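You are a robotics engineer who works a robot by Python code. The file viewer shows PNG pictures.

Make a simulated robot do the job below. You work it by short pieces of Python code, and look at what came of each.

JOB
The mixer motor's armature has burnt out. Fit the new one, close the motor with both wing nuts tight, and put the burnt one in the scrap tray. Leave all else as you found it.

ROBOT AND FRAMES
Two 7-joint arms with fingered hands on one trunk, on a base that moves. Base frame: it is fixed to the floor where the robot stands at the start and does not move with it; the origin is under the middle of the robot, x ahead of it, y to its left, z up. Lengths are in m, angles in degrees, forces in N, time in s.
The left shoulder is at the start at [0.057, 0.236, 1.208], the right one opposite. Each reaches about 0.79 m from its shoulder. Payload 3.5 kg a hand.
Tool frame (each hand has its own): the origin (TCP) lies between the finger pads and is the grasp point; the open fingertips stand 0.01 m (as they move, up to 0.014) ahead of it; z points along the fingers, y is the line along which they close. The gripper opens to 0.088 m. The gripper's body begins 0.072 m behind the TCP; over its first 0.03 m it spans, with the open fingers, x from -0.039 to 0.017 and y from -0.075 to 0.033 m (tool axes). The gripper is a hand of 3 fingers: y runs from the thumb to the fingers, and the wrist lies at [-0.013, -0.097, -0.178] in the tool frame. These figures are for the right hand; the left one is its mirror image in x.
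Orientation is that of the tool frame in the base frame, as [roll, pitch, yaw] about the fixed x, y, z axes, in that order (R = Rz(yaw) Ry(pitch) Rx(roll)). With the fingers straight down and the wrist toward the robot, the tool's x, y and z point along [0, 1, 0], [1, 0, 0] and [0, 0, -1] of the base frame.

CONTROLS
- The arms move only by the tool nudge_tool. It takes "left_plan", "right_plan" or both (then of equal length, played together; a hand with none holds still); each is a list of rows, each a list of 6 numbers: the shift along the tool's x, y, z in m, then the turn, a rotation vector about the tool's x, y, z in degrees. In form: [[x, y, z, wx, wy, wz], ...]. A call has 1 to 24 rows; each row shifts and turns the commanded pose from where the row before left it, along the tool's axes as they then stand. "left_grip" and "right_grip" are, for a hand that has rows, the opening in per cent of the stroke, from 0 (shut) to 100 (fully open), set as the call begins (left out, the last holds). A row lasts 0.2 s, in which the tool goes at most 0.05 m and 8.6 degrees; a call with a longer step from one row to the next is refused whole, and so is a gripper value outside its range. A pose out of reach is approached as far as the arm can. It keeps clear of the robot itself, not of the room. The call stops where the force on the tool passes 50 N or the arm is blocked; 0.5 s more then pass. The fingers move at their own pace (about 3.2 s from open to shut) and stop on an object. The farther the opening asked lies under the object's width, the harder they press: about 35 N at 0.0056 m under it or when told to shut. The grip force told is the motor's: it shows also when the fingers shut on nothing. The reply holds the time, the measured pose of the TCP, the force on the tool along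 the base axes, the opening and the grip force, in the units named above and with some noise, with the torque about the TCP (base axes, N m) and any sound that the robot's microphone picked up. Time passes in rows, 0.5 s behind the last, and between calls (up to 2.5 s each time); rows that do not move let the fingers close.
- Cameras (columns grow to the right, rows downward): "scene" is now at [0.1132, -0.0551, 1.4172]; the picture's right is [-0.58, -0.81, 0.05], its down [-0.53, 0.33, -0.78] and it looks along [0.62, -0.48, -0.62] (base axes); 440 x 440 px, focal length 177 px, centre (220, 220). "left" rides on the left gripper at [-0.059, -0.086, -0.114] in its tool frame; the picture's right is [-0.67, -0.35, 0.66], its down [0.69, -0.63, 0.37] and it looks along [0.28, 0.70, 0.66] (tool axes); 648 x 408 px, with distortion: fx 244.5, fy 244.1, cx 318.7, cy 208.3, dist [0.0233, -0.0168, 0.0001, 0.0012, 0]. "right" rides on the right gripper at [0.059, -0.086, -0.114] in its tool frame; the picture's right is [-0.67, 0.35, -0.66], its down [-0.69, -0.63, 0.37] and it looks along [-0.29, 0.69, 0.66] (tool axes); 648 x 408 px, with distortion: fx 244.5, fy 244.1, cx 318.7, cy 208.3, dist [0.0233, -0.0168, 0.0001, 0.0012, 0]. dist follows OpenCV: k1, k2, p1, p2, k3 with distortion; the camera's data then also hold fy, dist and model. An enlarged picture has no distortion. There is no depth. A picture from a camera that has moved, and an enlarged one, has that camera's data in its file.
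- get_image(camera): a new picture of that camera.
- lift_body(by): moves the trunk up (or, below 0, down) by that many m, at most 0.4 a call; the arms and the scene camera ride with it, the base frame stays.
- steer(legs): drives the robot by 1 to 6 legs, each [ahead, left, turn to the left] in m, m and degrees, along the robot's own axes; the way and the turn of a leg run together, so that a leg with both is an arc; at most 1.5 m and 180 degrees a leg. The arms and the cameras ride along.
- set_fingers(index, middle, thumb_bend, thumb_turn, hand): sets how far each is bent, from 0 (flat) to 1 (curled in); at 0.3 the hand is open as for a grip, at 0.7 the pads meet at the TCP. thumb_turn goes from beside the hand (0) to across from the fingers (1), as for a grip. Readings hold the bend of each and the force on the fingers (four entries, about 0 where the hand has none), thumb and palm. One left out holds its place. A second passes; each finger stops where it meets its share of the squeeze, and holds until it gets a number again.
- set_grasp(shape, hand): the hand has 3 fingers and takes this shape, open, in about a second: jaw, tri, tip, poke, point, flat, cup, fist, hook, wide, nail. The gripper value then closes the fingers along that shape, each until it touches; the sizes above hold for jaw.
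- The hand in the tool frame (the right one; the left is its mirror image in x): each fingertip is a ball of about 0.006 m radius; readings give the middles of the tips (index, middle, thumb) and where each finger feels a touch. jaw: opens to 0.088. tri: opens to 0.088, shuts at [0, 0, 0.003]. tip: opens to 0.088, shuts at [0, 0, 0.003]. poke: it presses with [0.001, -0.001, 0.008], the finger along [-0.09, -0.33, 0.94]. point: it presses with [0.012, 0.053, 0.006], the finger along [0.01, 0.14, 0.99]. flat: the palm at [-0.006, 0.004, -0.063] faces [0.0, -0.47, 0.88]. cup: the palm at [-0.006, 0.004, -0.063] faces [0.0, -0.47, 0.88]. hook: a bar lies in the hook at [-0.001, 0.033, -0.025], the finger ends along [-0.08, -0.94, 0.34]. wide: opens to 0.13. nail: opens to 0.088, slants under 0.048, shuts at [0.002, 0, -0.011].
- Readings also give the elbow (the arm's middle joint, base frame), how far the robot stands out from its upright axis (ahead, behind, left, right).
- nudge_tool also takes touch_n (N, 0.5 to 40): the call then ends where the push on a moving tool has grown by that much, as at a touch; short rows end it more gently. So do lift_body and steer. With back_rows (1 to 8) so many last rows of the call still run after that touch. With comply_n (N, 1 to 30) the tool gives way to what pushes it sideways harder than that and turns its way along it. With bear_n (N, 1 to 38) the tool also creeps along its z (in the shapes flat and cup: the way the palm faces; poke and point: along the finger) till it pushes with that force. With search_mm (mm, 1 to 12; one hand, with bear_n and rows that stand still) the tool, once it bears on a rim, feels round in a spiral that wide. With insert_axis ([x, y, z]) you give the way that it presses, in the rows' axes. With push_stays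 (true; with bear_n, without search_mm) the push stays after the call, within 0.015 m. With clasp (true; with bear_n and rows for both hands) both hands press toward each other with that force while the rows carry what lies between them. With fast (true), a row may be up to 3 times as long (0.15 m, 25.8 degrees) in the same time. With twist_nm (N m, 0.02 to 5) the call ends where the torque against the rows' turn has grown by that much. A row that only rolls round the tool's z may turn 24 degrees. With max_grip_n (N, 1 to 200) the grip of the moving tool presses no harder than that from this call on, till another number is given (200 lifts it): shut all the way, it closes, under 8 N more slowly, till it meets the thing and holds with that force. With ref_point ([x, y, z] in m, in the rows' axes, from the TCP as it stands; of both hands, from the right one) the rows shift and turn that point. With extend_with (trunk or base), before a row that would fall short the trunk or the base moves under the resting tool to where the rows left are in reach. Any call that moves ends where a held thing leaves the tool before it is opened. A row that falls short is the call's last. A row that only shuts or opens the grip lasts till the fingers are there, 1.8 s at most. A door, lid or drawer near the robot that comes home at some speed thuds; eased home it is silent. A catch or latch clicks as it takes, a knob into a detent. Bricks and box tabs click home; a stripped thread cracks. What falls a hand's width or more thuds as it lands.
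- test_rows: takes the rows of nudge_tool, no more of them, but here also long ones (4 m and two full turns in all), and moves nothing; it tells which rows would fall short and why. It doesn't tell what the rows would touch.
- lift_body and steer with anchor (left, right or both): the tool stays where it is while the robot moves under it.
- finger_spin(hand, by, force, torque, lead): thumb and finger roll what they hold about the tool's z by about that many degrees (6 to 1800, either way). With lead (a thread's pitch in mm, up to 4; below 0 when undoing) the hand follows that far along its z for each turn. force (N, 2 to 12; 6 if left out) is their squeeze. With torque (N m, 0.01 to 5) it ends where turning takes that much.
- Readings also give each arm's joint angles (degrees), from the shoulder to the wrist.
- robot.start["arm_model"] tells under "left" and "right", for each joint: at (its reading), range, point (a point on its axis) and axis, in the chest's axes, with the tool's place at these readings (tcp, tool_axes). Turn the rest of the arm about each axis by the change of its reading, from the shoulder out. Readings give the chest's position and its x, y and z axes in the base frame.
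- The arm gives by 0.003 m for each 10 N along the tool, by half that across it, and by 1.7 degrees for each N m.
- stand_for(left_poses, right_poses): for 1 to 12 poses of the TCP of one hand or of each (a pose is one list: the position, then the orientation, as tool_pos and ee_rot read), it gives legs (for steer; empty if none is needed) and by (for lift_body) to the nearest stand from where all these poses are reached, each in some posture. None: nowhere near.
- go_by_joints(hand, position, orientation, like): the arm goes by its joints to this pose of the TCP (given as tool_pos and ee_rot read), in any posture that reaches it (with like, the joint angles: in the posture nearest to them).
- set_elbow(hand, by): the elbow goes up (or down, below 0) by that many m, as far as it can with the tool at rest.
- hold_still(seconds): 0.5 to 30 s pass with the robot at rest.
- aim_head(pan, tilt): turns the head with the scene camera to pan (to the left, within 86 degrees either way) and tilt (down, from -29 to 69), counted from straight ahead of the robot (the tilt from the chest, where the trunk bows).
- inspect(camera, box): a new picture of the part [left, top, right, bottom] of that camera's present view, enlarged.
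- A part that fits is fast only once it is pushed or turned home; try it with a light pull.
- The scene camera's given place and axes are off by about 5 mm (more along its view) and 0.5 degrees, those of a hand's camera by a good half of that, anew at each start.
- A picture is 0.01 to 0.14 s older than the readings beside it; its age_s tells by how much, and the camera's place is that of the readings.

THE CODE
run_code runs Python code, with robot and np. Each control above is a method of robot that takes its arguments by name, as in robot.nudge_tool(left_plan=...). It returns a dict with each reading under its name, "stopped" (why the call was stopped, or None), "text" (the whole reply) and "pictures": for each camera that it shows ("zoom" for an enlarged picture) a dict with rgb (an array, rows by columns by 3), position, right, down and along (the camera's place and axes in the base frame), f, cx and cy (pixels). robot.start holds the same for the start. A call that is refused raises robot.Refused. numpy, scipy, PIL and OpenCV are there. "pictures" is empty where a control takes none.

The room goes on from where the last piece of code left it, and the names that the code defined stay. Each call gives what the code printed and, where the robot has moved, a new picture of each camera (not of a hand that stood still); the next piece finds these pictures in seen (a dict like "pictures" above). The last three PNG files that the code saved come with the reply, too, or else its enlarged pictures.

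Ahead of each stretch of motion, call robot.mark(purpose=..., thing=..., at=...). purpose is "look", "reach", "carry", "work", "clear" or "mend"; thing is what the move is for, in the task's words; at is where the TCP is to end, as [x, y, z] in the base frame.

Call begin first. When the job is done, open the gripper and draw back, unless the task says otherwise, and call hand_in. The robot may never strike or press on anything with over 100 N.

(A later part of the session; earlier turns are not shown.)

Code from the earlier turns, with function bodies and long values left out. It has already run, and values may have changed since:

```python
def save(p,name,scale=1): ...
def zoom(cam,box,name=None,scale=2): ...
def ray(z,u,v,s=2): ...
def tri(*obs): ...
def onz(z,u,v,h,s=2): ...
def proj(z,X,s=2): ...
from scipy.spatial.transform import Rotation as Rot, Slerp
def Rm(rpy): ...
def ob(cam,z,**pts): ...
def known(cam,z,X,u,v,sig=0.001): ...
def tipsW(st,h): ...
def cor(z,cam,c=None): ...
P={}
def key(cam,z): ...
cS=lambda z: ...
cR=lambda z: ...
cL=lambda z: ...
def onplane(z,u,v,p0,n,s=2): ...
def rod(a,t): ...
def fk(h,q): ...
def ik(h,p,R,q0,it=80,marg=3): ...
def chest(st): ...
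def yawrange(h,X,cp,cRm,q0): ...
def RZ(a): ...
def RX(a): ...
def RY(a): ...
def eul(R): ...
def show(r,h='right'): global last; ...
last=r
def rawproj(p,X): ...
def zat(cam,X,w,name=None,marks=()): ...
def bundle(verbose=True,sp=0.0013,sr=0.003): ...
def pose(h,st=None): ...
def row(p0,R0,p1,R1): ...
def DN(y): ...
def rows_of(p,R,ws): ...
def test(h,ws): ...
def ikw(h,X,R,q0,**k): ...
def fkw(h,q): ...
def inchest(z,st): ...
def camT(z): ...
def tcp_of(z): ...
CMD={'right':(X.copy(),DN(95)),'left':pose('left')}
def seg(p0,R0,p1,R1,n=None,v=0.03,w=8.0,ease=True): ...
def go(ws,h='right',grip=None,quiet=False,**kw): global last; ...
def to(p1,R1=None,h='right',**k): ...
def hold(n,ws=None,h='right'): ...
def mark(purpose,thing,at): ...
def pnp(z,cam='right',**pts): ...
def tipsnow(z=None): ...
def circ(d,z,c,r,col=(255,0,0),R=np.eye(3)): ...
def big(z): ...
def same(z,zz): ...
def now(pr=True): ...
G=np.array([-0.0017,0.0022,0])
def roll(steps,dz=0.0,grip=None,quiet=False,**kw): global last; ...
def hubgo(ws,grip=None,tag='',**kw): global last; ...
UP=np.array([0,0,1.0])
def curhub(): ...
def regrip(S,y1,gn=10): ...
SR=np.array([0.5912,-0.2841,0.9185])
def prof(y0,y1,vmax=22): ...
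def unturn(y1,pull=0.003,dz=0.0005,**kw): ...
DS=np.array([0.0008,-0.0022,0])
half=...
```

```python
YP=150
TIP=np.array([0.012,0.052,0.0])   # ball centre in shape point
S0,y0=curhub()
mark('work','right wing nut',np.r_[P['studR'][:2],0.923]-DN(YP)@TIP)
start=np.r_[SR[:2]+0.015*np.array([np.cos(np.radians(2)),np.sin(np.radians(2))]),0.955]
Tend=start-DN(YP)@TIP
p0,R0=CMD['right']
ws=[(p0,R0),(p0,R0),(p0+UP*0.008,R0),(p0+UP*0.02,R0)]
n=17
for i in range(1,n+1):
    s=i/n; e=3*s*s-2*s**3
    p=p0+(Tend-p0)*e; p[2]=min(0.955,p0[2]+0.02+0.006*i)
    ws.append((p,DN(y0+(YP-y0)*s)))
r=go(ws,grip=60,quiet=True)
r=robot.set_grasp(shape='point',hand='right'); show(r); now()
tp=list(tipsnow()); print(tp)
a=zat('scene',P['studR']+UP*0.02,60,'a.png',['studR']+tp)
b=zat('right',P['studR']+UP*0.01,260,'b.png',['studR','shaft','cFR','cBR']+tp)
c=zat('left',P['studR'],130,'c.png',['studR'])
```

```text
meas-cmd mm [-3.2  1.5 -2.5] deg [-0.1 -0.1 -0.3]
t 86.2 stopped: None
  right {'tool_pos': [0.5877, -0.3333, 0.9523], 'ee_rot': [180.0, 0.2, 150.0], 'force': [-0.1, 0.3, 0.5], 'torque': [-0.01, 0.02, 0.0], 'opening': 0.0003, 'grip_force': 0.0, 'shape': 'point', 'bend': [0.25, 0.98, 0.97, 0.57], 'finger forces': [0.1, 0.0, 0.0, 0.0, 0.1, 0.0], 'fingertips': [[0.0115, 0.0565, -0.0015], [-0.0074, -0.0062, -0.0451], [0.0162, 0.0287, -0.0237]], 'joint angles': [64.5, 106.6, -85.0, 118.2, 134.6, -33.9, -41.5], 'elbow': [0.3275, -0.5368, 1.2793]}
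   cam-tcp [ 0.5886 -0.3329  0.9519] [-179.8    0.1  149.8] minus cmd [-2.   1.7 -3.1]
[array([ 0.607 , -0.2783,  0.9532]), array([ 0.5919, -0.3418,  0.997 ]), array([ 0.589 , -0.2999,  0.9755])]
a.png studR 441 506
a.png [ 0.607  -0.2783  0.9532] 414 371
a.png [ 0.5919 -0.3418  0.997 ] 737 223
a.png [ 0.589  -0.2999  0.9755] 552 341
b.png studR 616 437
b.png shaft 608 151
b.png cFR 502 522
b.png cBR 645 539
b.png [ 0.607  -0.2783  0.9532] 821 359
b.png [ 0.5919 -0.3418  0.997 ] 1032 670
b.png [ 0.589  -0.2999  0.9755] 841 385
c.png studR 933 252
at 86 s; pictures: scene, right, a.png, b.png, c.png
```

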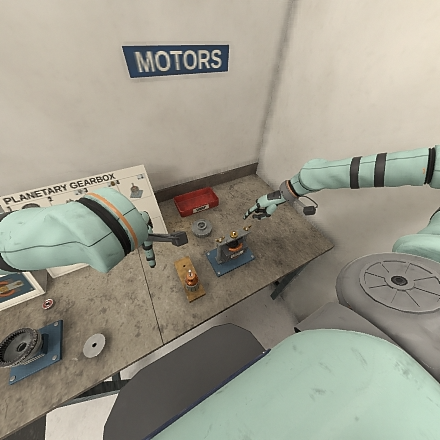

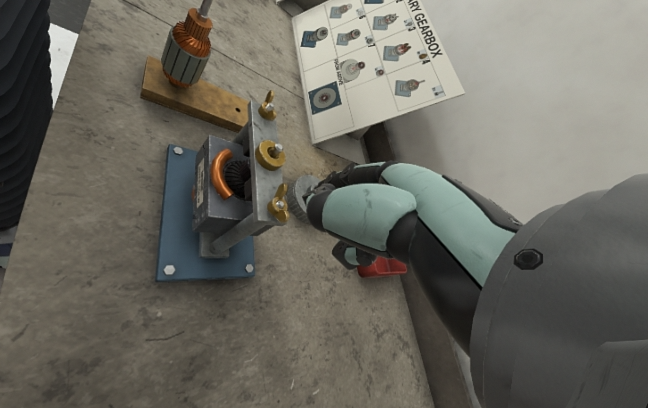

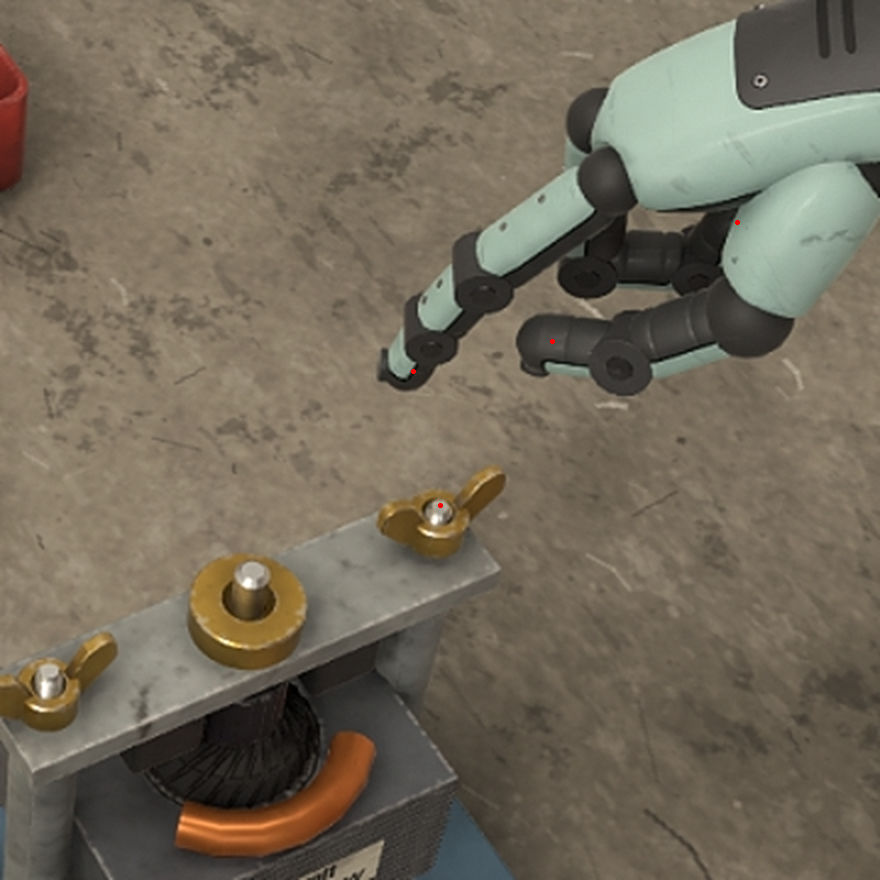

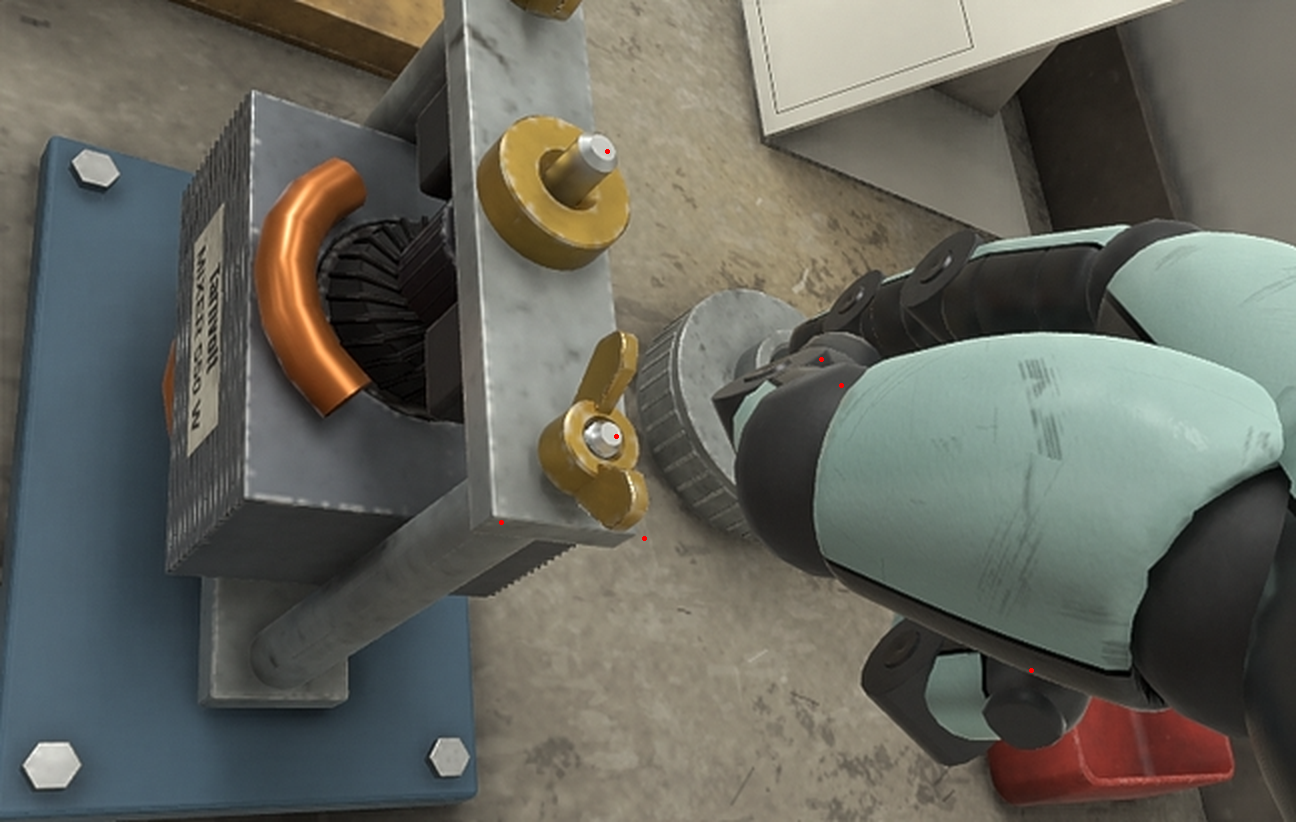

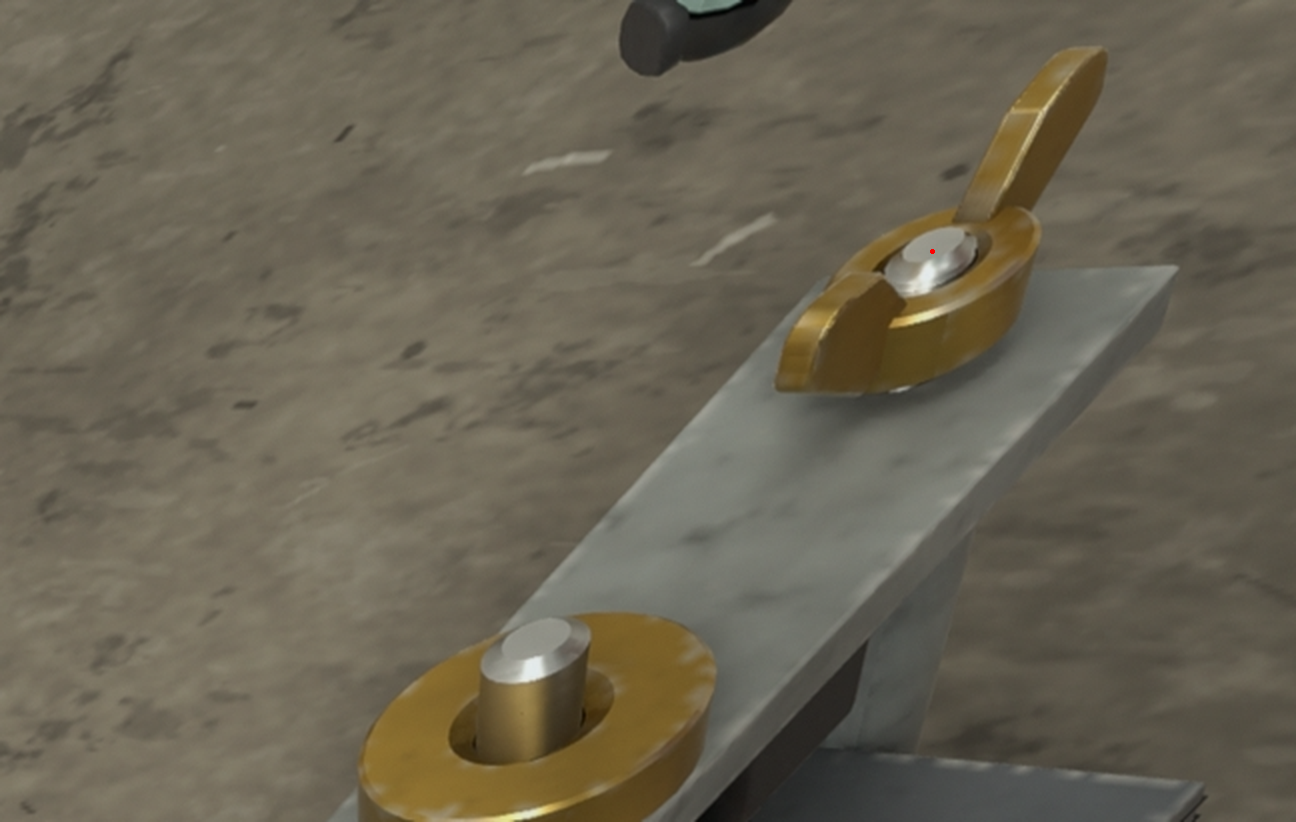

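```python
TIP=np.array([0.0115,0.0565,-0.0015])
RP=DN(YP)@RX(12)
CC=np.array([0.5918,-0.2847])
def tipat(C,ang,z,rad=0.015,R=None):
    R=RP if R is None else R
    return (np.r_[C+rad*np.array([np.cos(np.radians(ang)),np.sin(np.radians(ang))]),z]-R@TIP,R)
p1,_=tipat(CC,2,0.925)
ws=to(p1,RP,n=5)+[tipat(CC,2+30*i,0.925+0.001*i/12) for i in range(1,16)]
r=go(ws,touch_n=9); p,R=now(); print('tip',p+R@TIP-P['studR'])
a=zat('scene',P['studR']+UP*0.0,50,'a.png',['studR'])
c=zat('left',P['studR'],130,'c.png',['studR'])
b=zat('right',P['studR'],160,'b.png',['studR'])
```

```text
t 92.3 stopped: None
  right {'tool_pos': [0.5715, -0.3232, 0.9353], 'ee_rot': [-168.1, 0.1, 149.8], 'force': [0.5, -0.3, 0.6], 'torque': [0.0, 0.0, -0.01], 'opening': 0.0003, 'grip_force': 0.1, 'shape': 'point', 'bend': [0.26, 1.0, 0.98, 0.87], 'finger forces': [0.1, 0.0, 0.0, 0.0, 0.1, 0.1], 'fingertips': [[0.0142, 0.056, -0.0015], [-0.0072, -0.0061, -0.0479], [0.0153, 0.0262, -0.0237]], 'joint angles': [71.9, 101.9, -90.3, 122.1, 111.9, -43.0, -12.1], 'elbow': [0.349, -0.5285, 1.2734]}
   ["right joints allow a turn about the tool's z of: [100.0, -250.0]"]
   meas-cmd mm [-1.9  0.4 -1.2] deg [ 0.  -0.1 -0.2]
   cam-tcp [ 0.5716 -0.3214  0.9327] [-168.     0.1  149.9] minus cmd [-1.9  2.1 -3.8]
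tip [-0.0017  0.0155  0.0017]
a.png studR 441 450
c.png studR 935 251
b.png studR 655 412
at 93 s; pictures: scene, right, a.png, c.png, b.png
```

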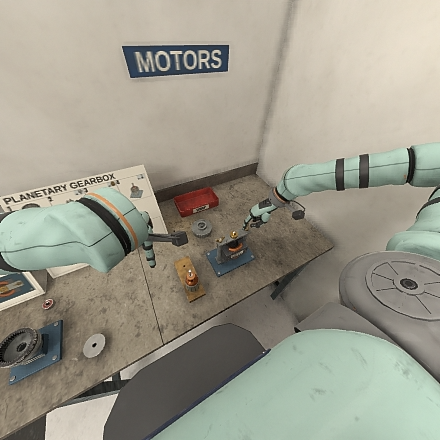

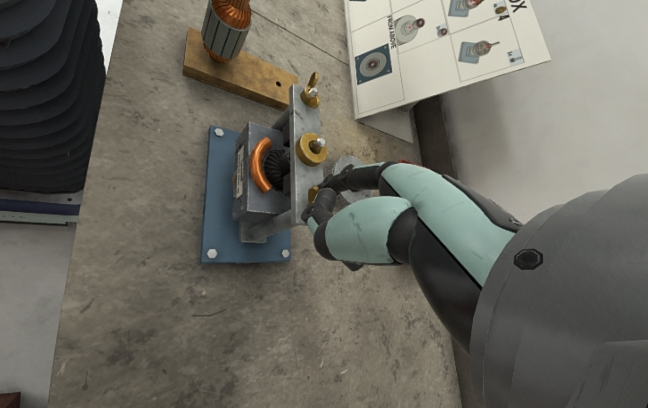

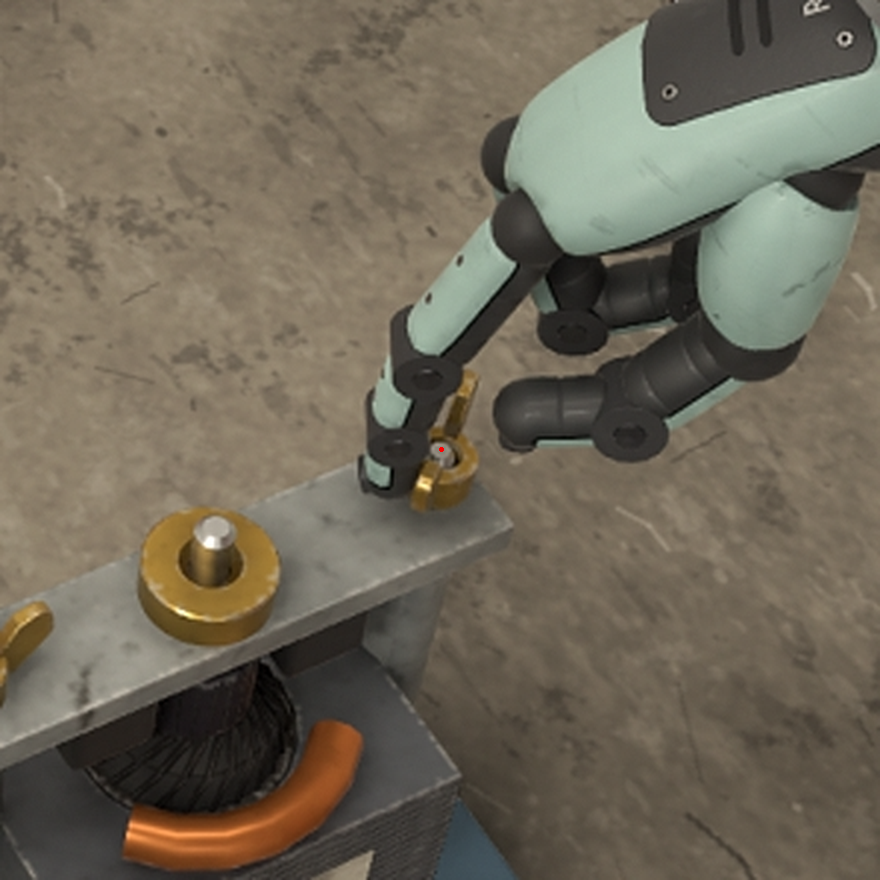

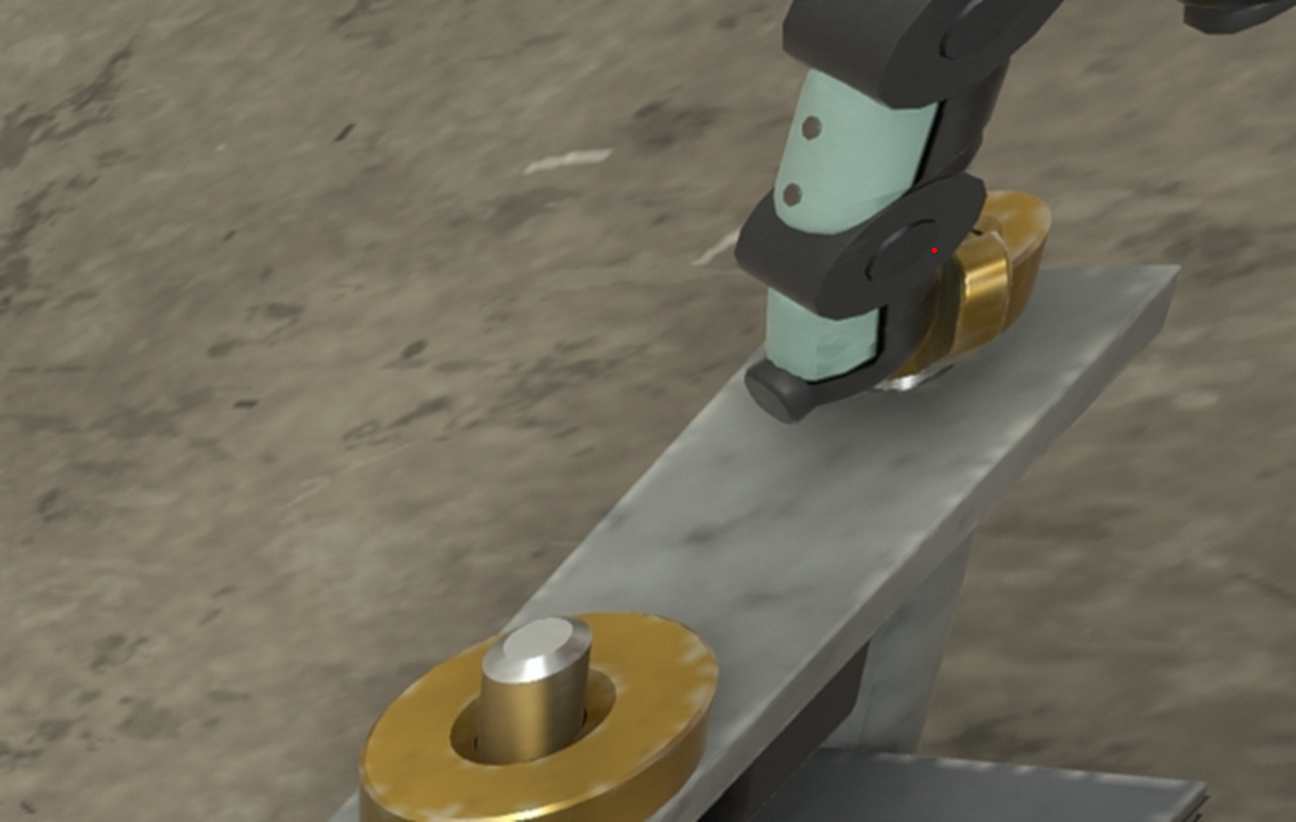

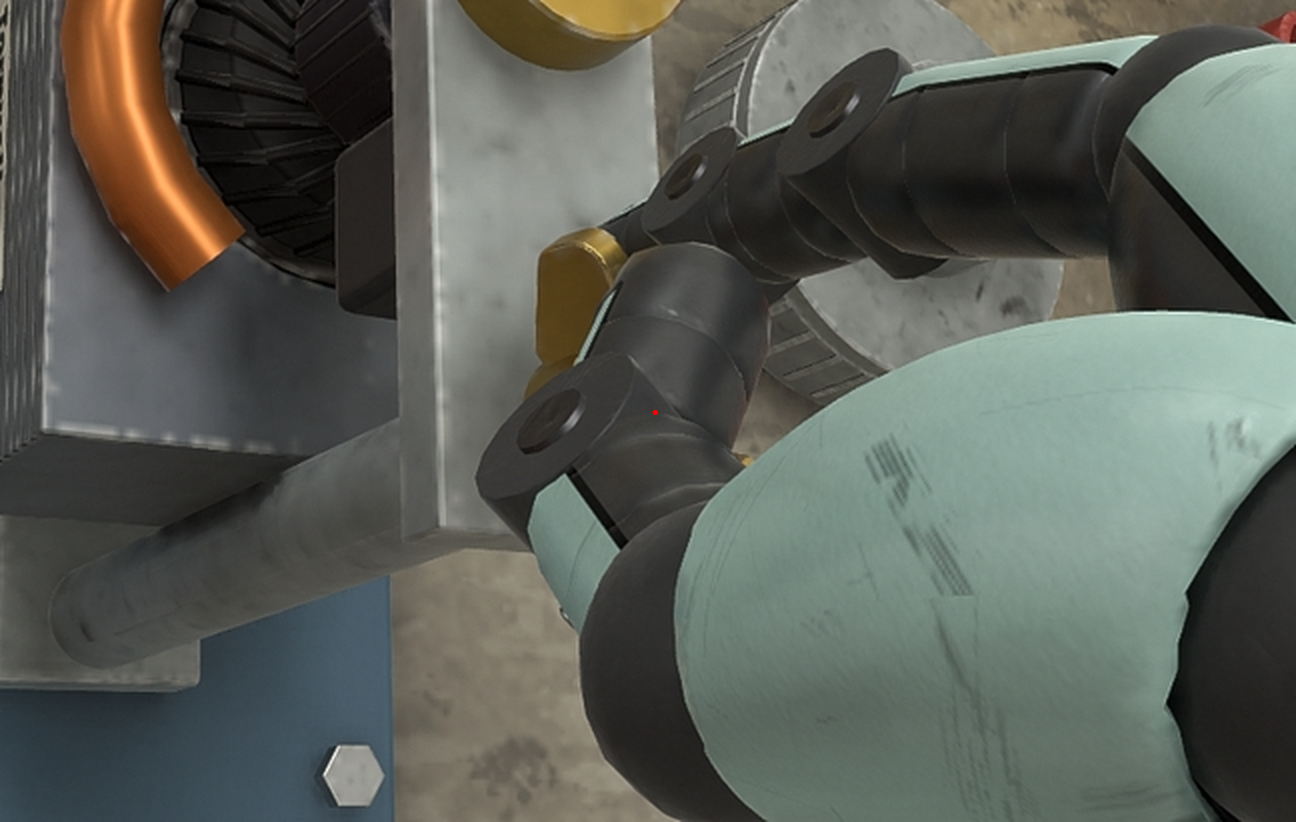

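```python
TIP=np.array([0.0142,0.056,-0.0015])
CC=np.array([0.5920,-0.2845])
def spin(C,a0,a1,z0,pitch=0.001,n=None,pre=(),**kw):
    n=n or int(np.ceil(abs(a1-a0)/36.5))
    ws=list(pre)+[tipat(C,a0+(a1-a0)*i/n,z0+pitch*(a1-a0)*i/n/360) for i in range(1,n+1)]
    r=go(ws,quiet=True,**kw); print(r['time_s'],r['stopped'],r['right_force'],r['right_finger forces'],r.get('right_touch'),[l for l in r['text'].split('\n') if 'sound' in l or 'heard' in l])
    return z0+pitch*(a1-a0)/360
zt=spin(CC,92,960,0.9267); p,R=now(); print('tip',p+R@TIP-P['studR'])
a=zat('scene',P['studR']+UP*0.0,50,'a.png',['studR'])
c=zat('left',P['studR'],130,'c.png',['studR'])
```

```text
meas-cmd mm [-0.2  1.  -3.8] deg [-0.  -0.2 -0.2]
97.9 None [0.1, 0.1, 0.4] [0.1, 0.0, 0.1, 0.0, 0.1, 0.0] None []
   cam-tcp [ 0.5693 -0.3504  0.9342] [-168.     0.   149.9] minus cmd [ 0.1  1.9 -5. ]
tip [-0.0066 -0.0125  0.0034]
a.png studR 441 449
c.png studR 935 252
at 98 s; pictures: scene, right, a.png, c.png
```

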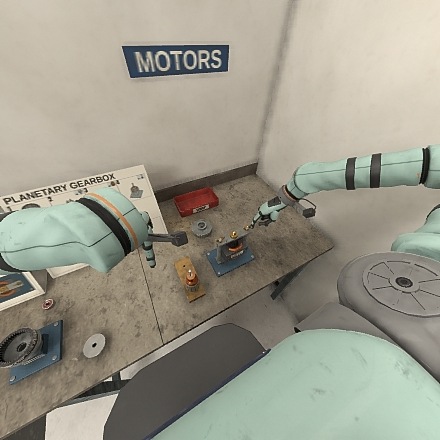

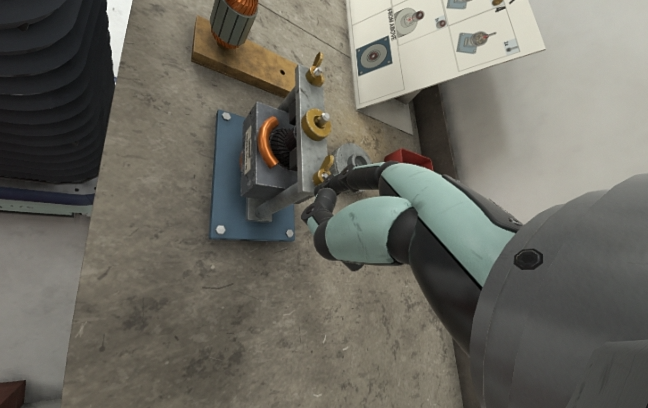

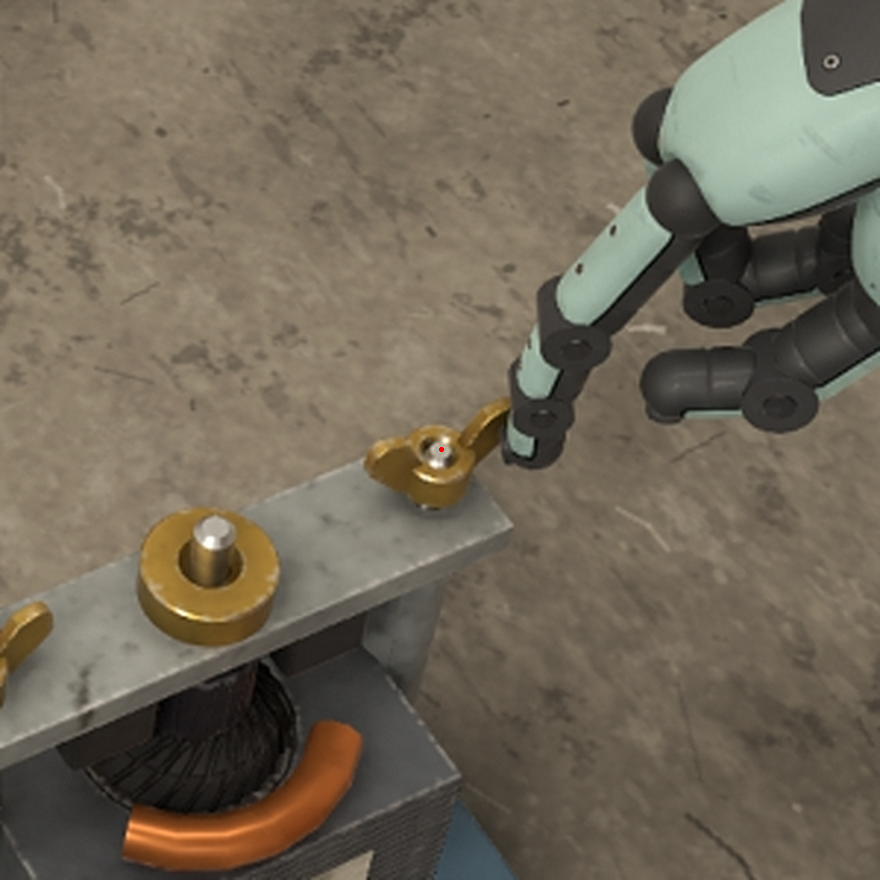

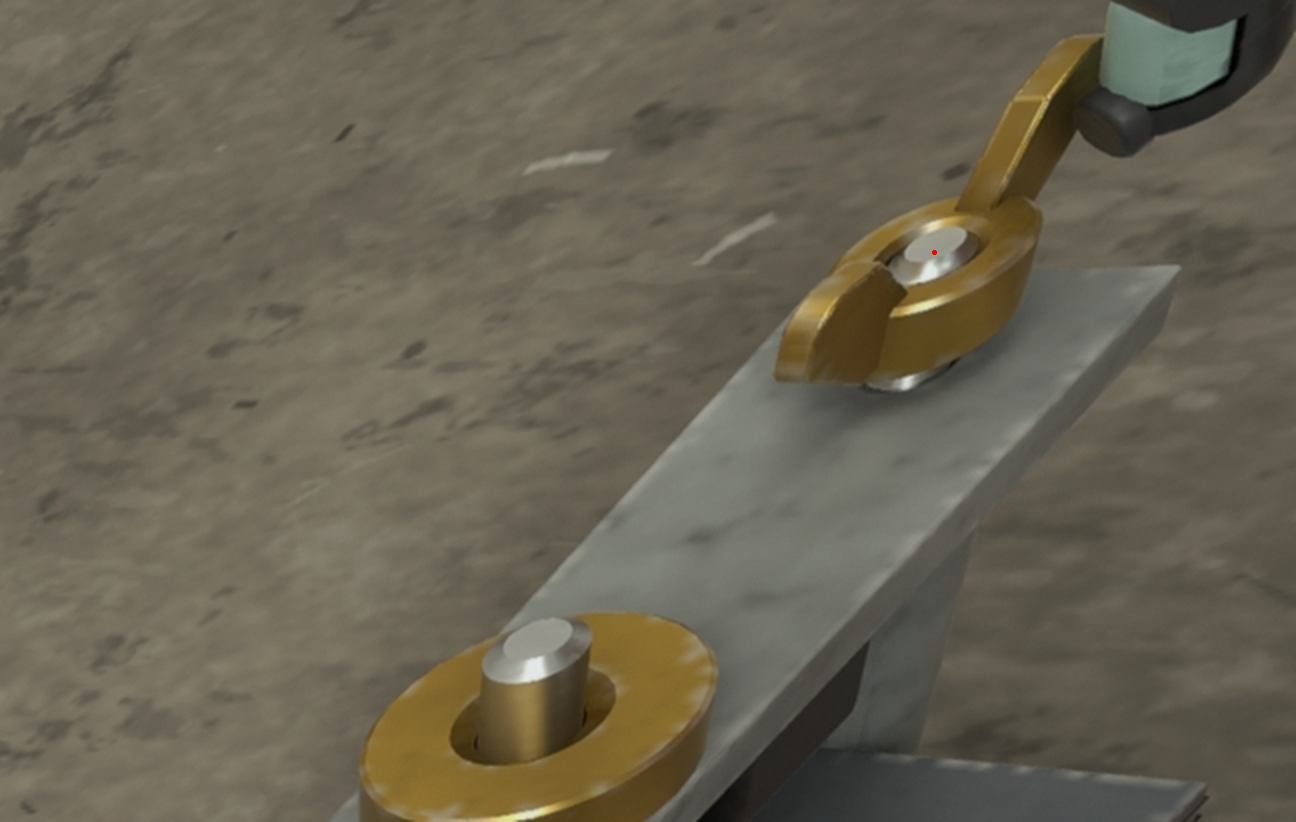

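```python
def arc(pts,Rs=None,n=None,h='right',R1=None,v=0.035,w=8.3,rwin=(0,1)):
    """smooth path from the commanded pose through corner points (corners rounded)"""
    p0,R0=CMD[h]; R1=R0 if R1 is None else R1
    Q=[np.array(p0)]+[np.array(p,float) for p in pts]
    dense=[Q[0]]
    for i in range(1,len(Q)-1):
        a,b,c=Q[i-1],Q[i],Q[i+1]; la,lc=np.linalg.norm(b-a),np.linalg.norm(c-b); d=min(la*0.45,lc*0.45,0.04)
        s,e=b+(a-b)/la*d,b+(c-b)/lc*d
        dense+=[(1-t)**2*s+2*t*(1-t)*b+t*t*e for t in np.linspace(0,1,12)]
    dense.append(Q[-1]); dense=np.array(dense); L=np.r_[0,np.cumsum(np.linalg.norm(np.diff(dense,axis=0),axis=1))]
    rv=Rot.from_matrix(R0.T@R1).as_rotvec(); ang=np.degrees(np.linalg.norm(rv))
    nn=int(np.ceil(1.28*max(L[-1]/v,ang/w/(rwin[1]-rwin[0])))); n=max(n or 0,nn)
    s=np.arange(1,n+1)/n; s=0.45*s+0.55*(3*s**2-2*s**3)
    return [(np.array([np.interp(t*L[-1],L,dense[:,k]) for k in range(3)]),R0@Rot.from_rotvec(rv*np.clip((t-rwin[0])/(rwin[1]-rwin[0]),0,1)).as_matrix()) for t in s]
mark('reach','right wing nut',SR+UP*0.002)
top=SR-DN(93)@G+UP*0.042
p0=CMD['right'][0]
r=go(arc([p0+UP*0.028,top],R1=DN(93),rwin=(0.2,1)),quiet=True)
r=robot.set_grasp(shape='jaw',hand='right'); last=r
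S=SR+UP*0.0025
r=go(to(S-DN(93)@G,n=10),grip=26); p,R=now(); print('stud in tool',R.T@(P['studR']-p)*1000)
b=zat('right',P['studR'],160,'b.png',['studR'])
```

```text
meas-cmd mm [-1.5  1.5 -1.8] deg [-0.3 -0.1 -0.1]
t 104.3 stopped: None
  right {'tool_pos': [0.5881, -0.2825, 0.9188], 'ee_rot': [180.0, 0.1, 92.9], 'force': [0.1, -0.5, 0.3], 'torque': [0.01, 0.01, 0.01], 'opening': 0.0234, 'grip_force': 0.1, 'shape': 'jaw', 'bend': [0.6, 0.6, 0.6, 1.0], 'finger forces': [0.1, 0.0, 0.1, 0.0, 0.1, 0.0], 'fingertips': [[0.0038, 0.0173, 0.0031], [-0.0088, 0.0166, 0.0023], [-0.0006, -0.0177, 0.003]], 'joint angles': [64.5, 94.0, -87.3, 137.6, 47.6, -64.3, 108.4], 'elbow': [0.3796, -0.5204, 1.239]}
   ["right joints allow a turn about the tool's z of: [50.0, -30.0]"]
   meas-cmd mm [-0.8  0.  -2.2] deg [-0.1 -0.  -0.1]
   cam-tcp [ 0.5903 -0.2812  0.9177] [180.    0.1  92.9] minus cmd [ 1.4  1.3 -3.3]
stud in tool [-1.9202  0.9115 -2.9998]
b.png studR 649 415
at 104 s; pictures: scene, right, b.png
```

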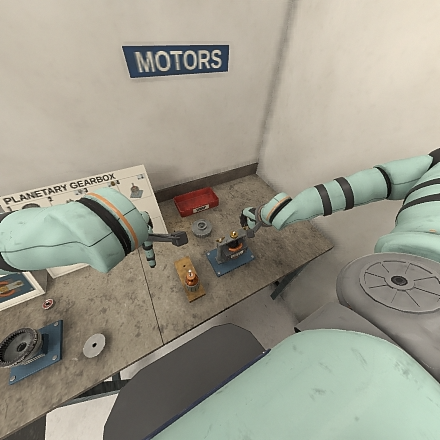

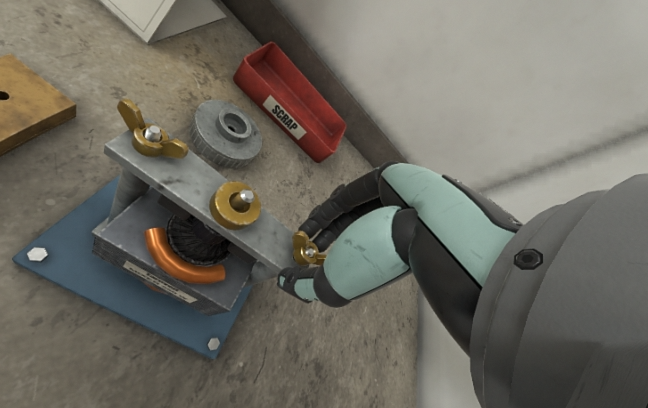

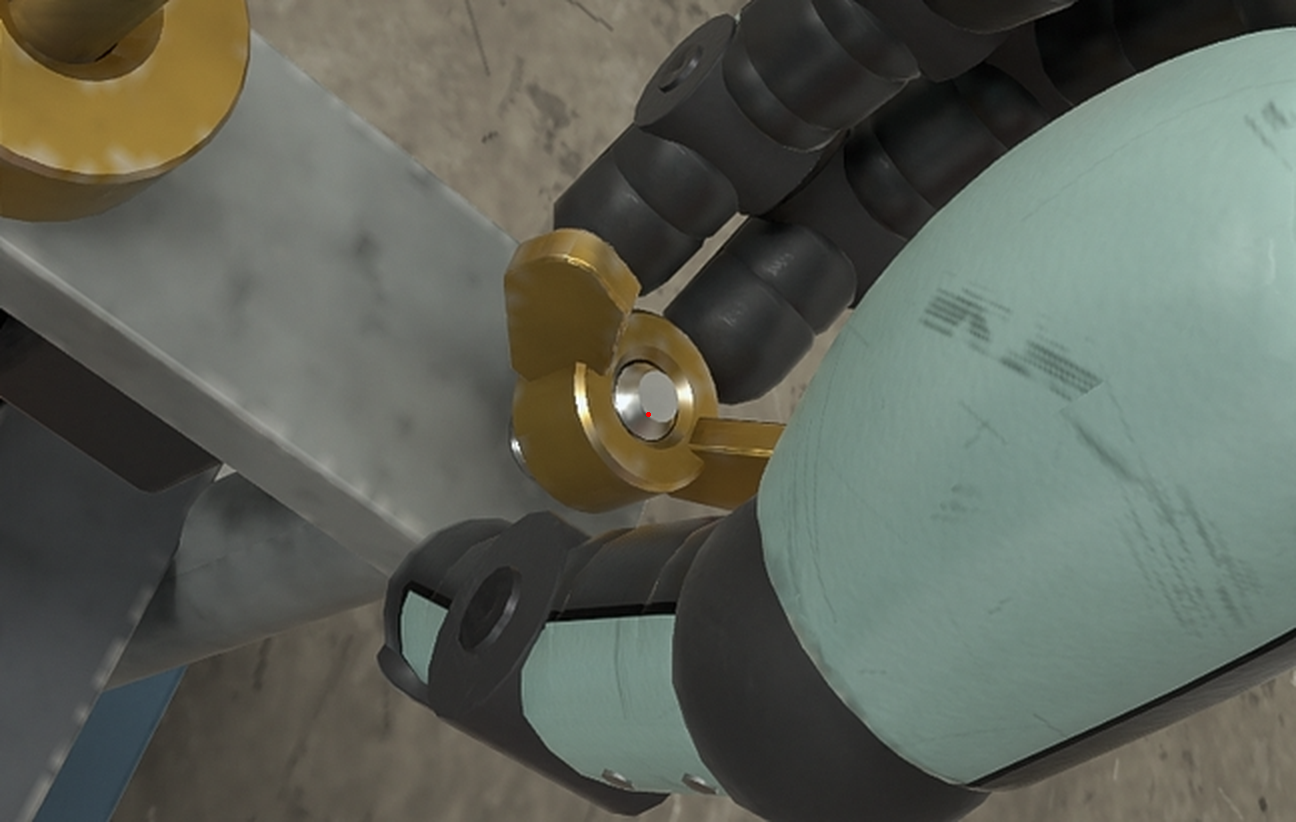

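```python
S=SR+UP*0.0048
r=hubgo([(S,93)]*5,grip=0,max_grip_n=10,tag='shut'); print(r.get('right_touch')); now()
mark('carry','right wing nut',[0.535,-0.385,0.771])
r=hubgo([(S+UP*0.0012*i,93+4*i) for i in range(1,6)]+[(S+UP*0.006,113)]*2,touch_n=7,tag='lift'); print(r.get('right_touch')); now()
b=zat('right',P['studR'],160,'b.png',['studR'])
c=zat('left',P['studR'],130,'c.png',['studR'])
```

```text
shut t 105.8 hub [ 0.5897 -0.2841  0.9206] yaw 92.9 F [1.11, -0.5, -0.13] Tz 0.01 open 0.008 ff [3.9, 3.8, 0.0, 0.0, 5.7, 0.1] 
[[0.0009, 0.0086, 0.0033], [-0.0072, 0.0079, 0.003], [-0.0003, -0.0039, 0.0024]]
   cam-tcp [ 0.5888 -0.282   0.9197] [-180.     0.2   92.9] minus cmd [-0.1  0.5 -3.6]
lift t 107.3 hub [ 0.5902 -0.284   0.9272] yaw 112.7 F [0.16, 0.12, -0.1] Tz -0.03 open 0.0067 ff [5.7, 5.1, 0.0, 0.0, 9.6, 0.1] 
[[0.0029, 0.007, 0.0029], [-0.0063, 0.0076, 0.0025], [0.0002, -0.0036, 0.0021]]
   cam-tcp [ 0.588  -0.2826  0.9259] [-179.6    0.1  112.6] minus cmd [-0.5  0.8 -3.4]
b.png studR 649 415
c.png studR 933 252
at 107 s; pictures: scene, right, b.png, c.png
```

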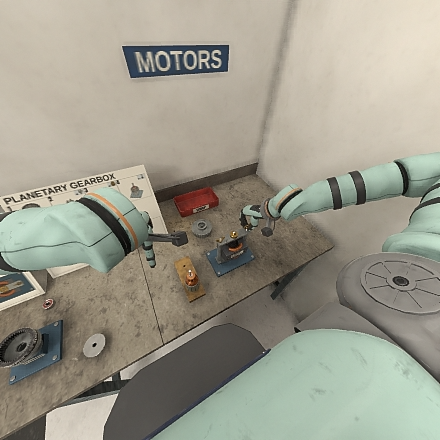

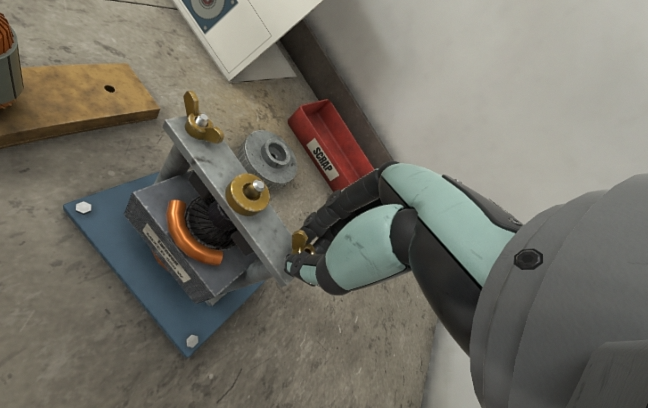

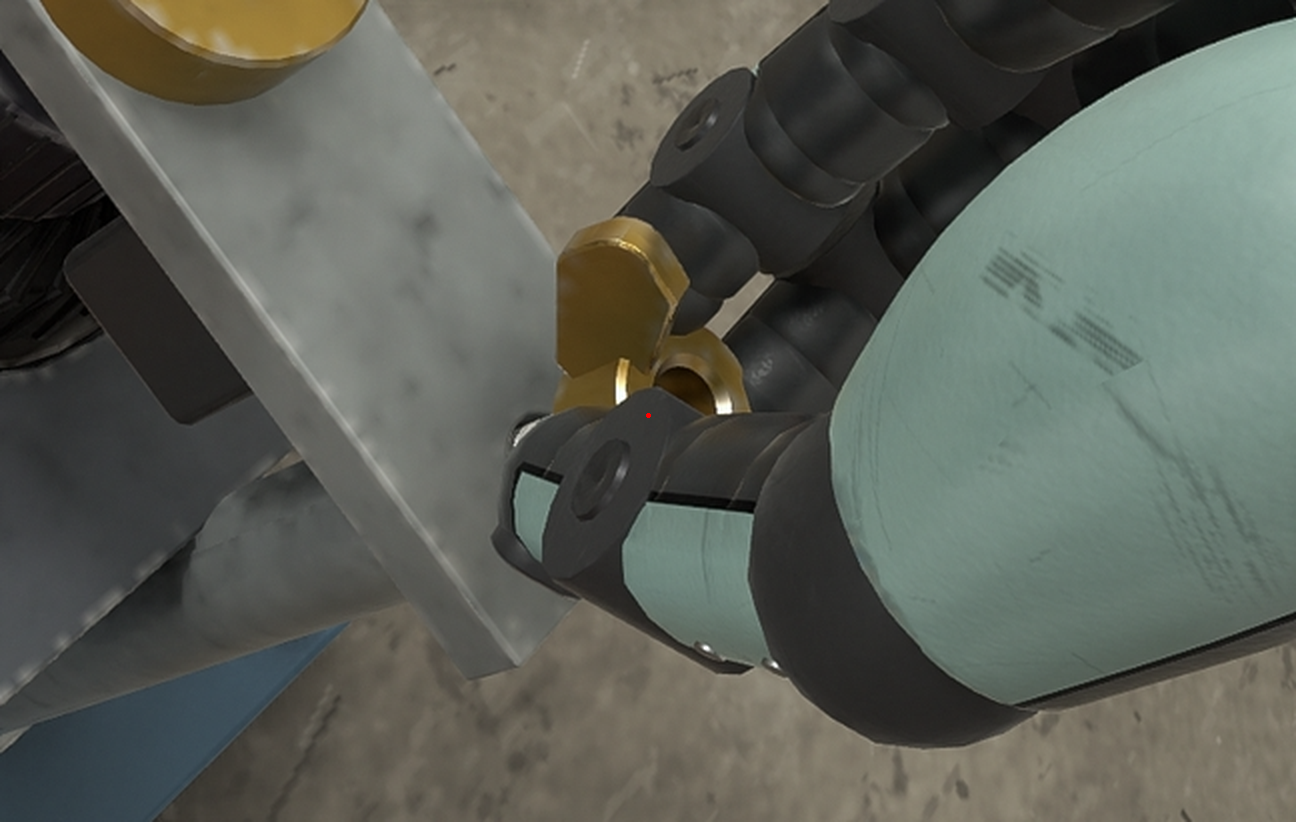

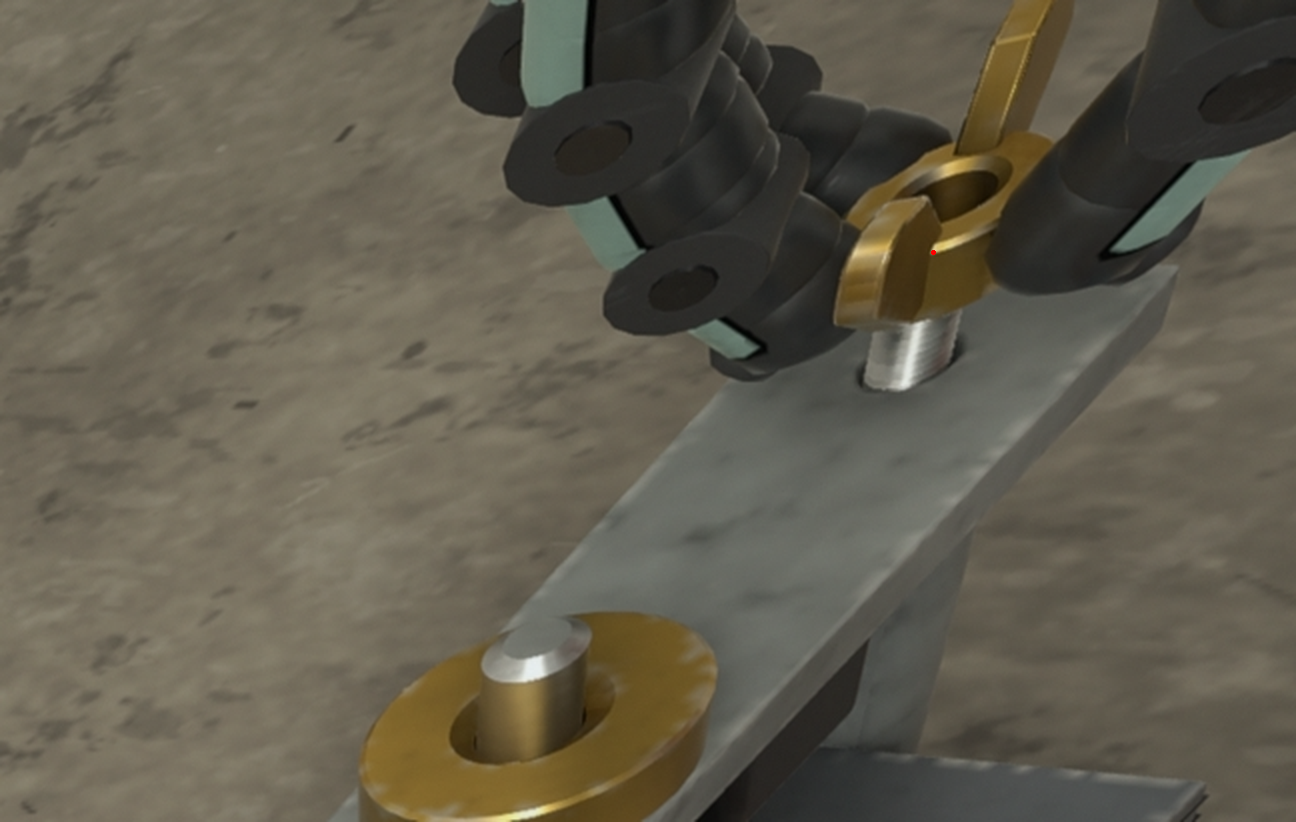

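```python
NR=np.array([0.535,-0.44,0.781])
p0=CMD['right'][0]
ws=arc([p0+UP*0.035,np.r_[NR[:2]+[0.01,0.03],p0[2]+0.02],NR+UP*0.05,NR],R1=DN(120),v=0.03)
mark('carry','right wing nut',NR-UP*0.01)
test('right',ws)
r=go(ws); now()
if not r['stopped'] and r['right_finger forces'][4]>3:
    r=go([(NR-UP*0.001*i,DN(120)) for i in range(1,17)],touch_n=3); now()
b=zat('right',CMD['right'][0],160,'b.png')
a=zat('scene',CMD['right'][0],50,'a.png')
```

```text
every row is in reach
right fingertips at the last pose, as now bent (base frame): [[0.541, -0.43, 0.777], [0.549, -0.442, 0.777], [0.528, -0.442, 0.778]]
t 110.6 stopped: stopped in row 9 (right hand): the held thing left the tool; the commanded pose is now the measured one
  right {'tool_pos': [0.5417, -0.4203, 0.9014], 'ee_rot': [179.9, -0.3, 117.0], 'force': [-0.4, 0.6, -0.8], 'torque': [0.04, 0.04, -0.01], 'opening': 0.0003, 'grip_force': 2.4, 'shape': 'jaw', 'bend': [0.69, 0.7, 0.7, 1.0], 'finger forces': [0.0, 0.1, 0.0, 0.1, 0.1, 0.0], 'fingertips': [[0.0052, 0.0066, 0.0038], [-0.0087, 0.0051, 0.0038], [0.0004, -0.0057, 0.0027]], 'joint angles': [-39.0, 80.3, 20.1, 120.4, 89.3, -41.2, 6.8], 'elbow': [0.2002, -0.5643, 1.1701]}
   ["right joints allow a turn about the tool's z of: [90.0, -250.0]", 'heard: thud', 'stopped in row 9 (right hand): the held thing left the tool; the commanded pose is now the measured one']
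   meas-cmd mm [  6.7  19.7 120.4] deg [ 0.3  0.1 -3. ]
   cam-tcp [ 0.5407 -0.4185  0.9002] [-180.    -0.2  116.9] minus cmd [-1.   1.8 -1.2]
at 113 s; pictures: scene, right, b.png, a.png
```

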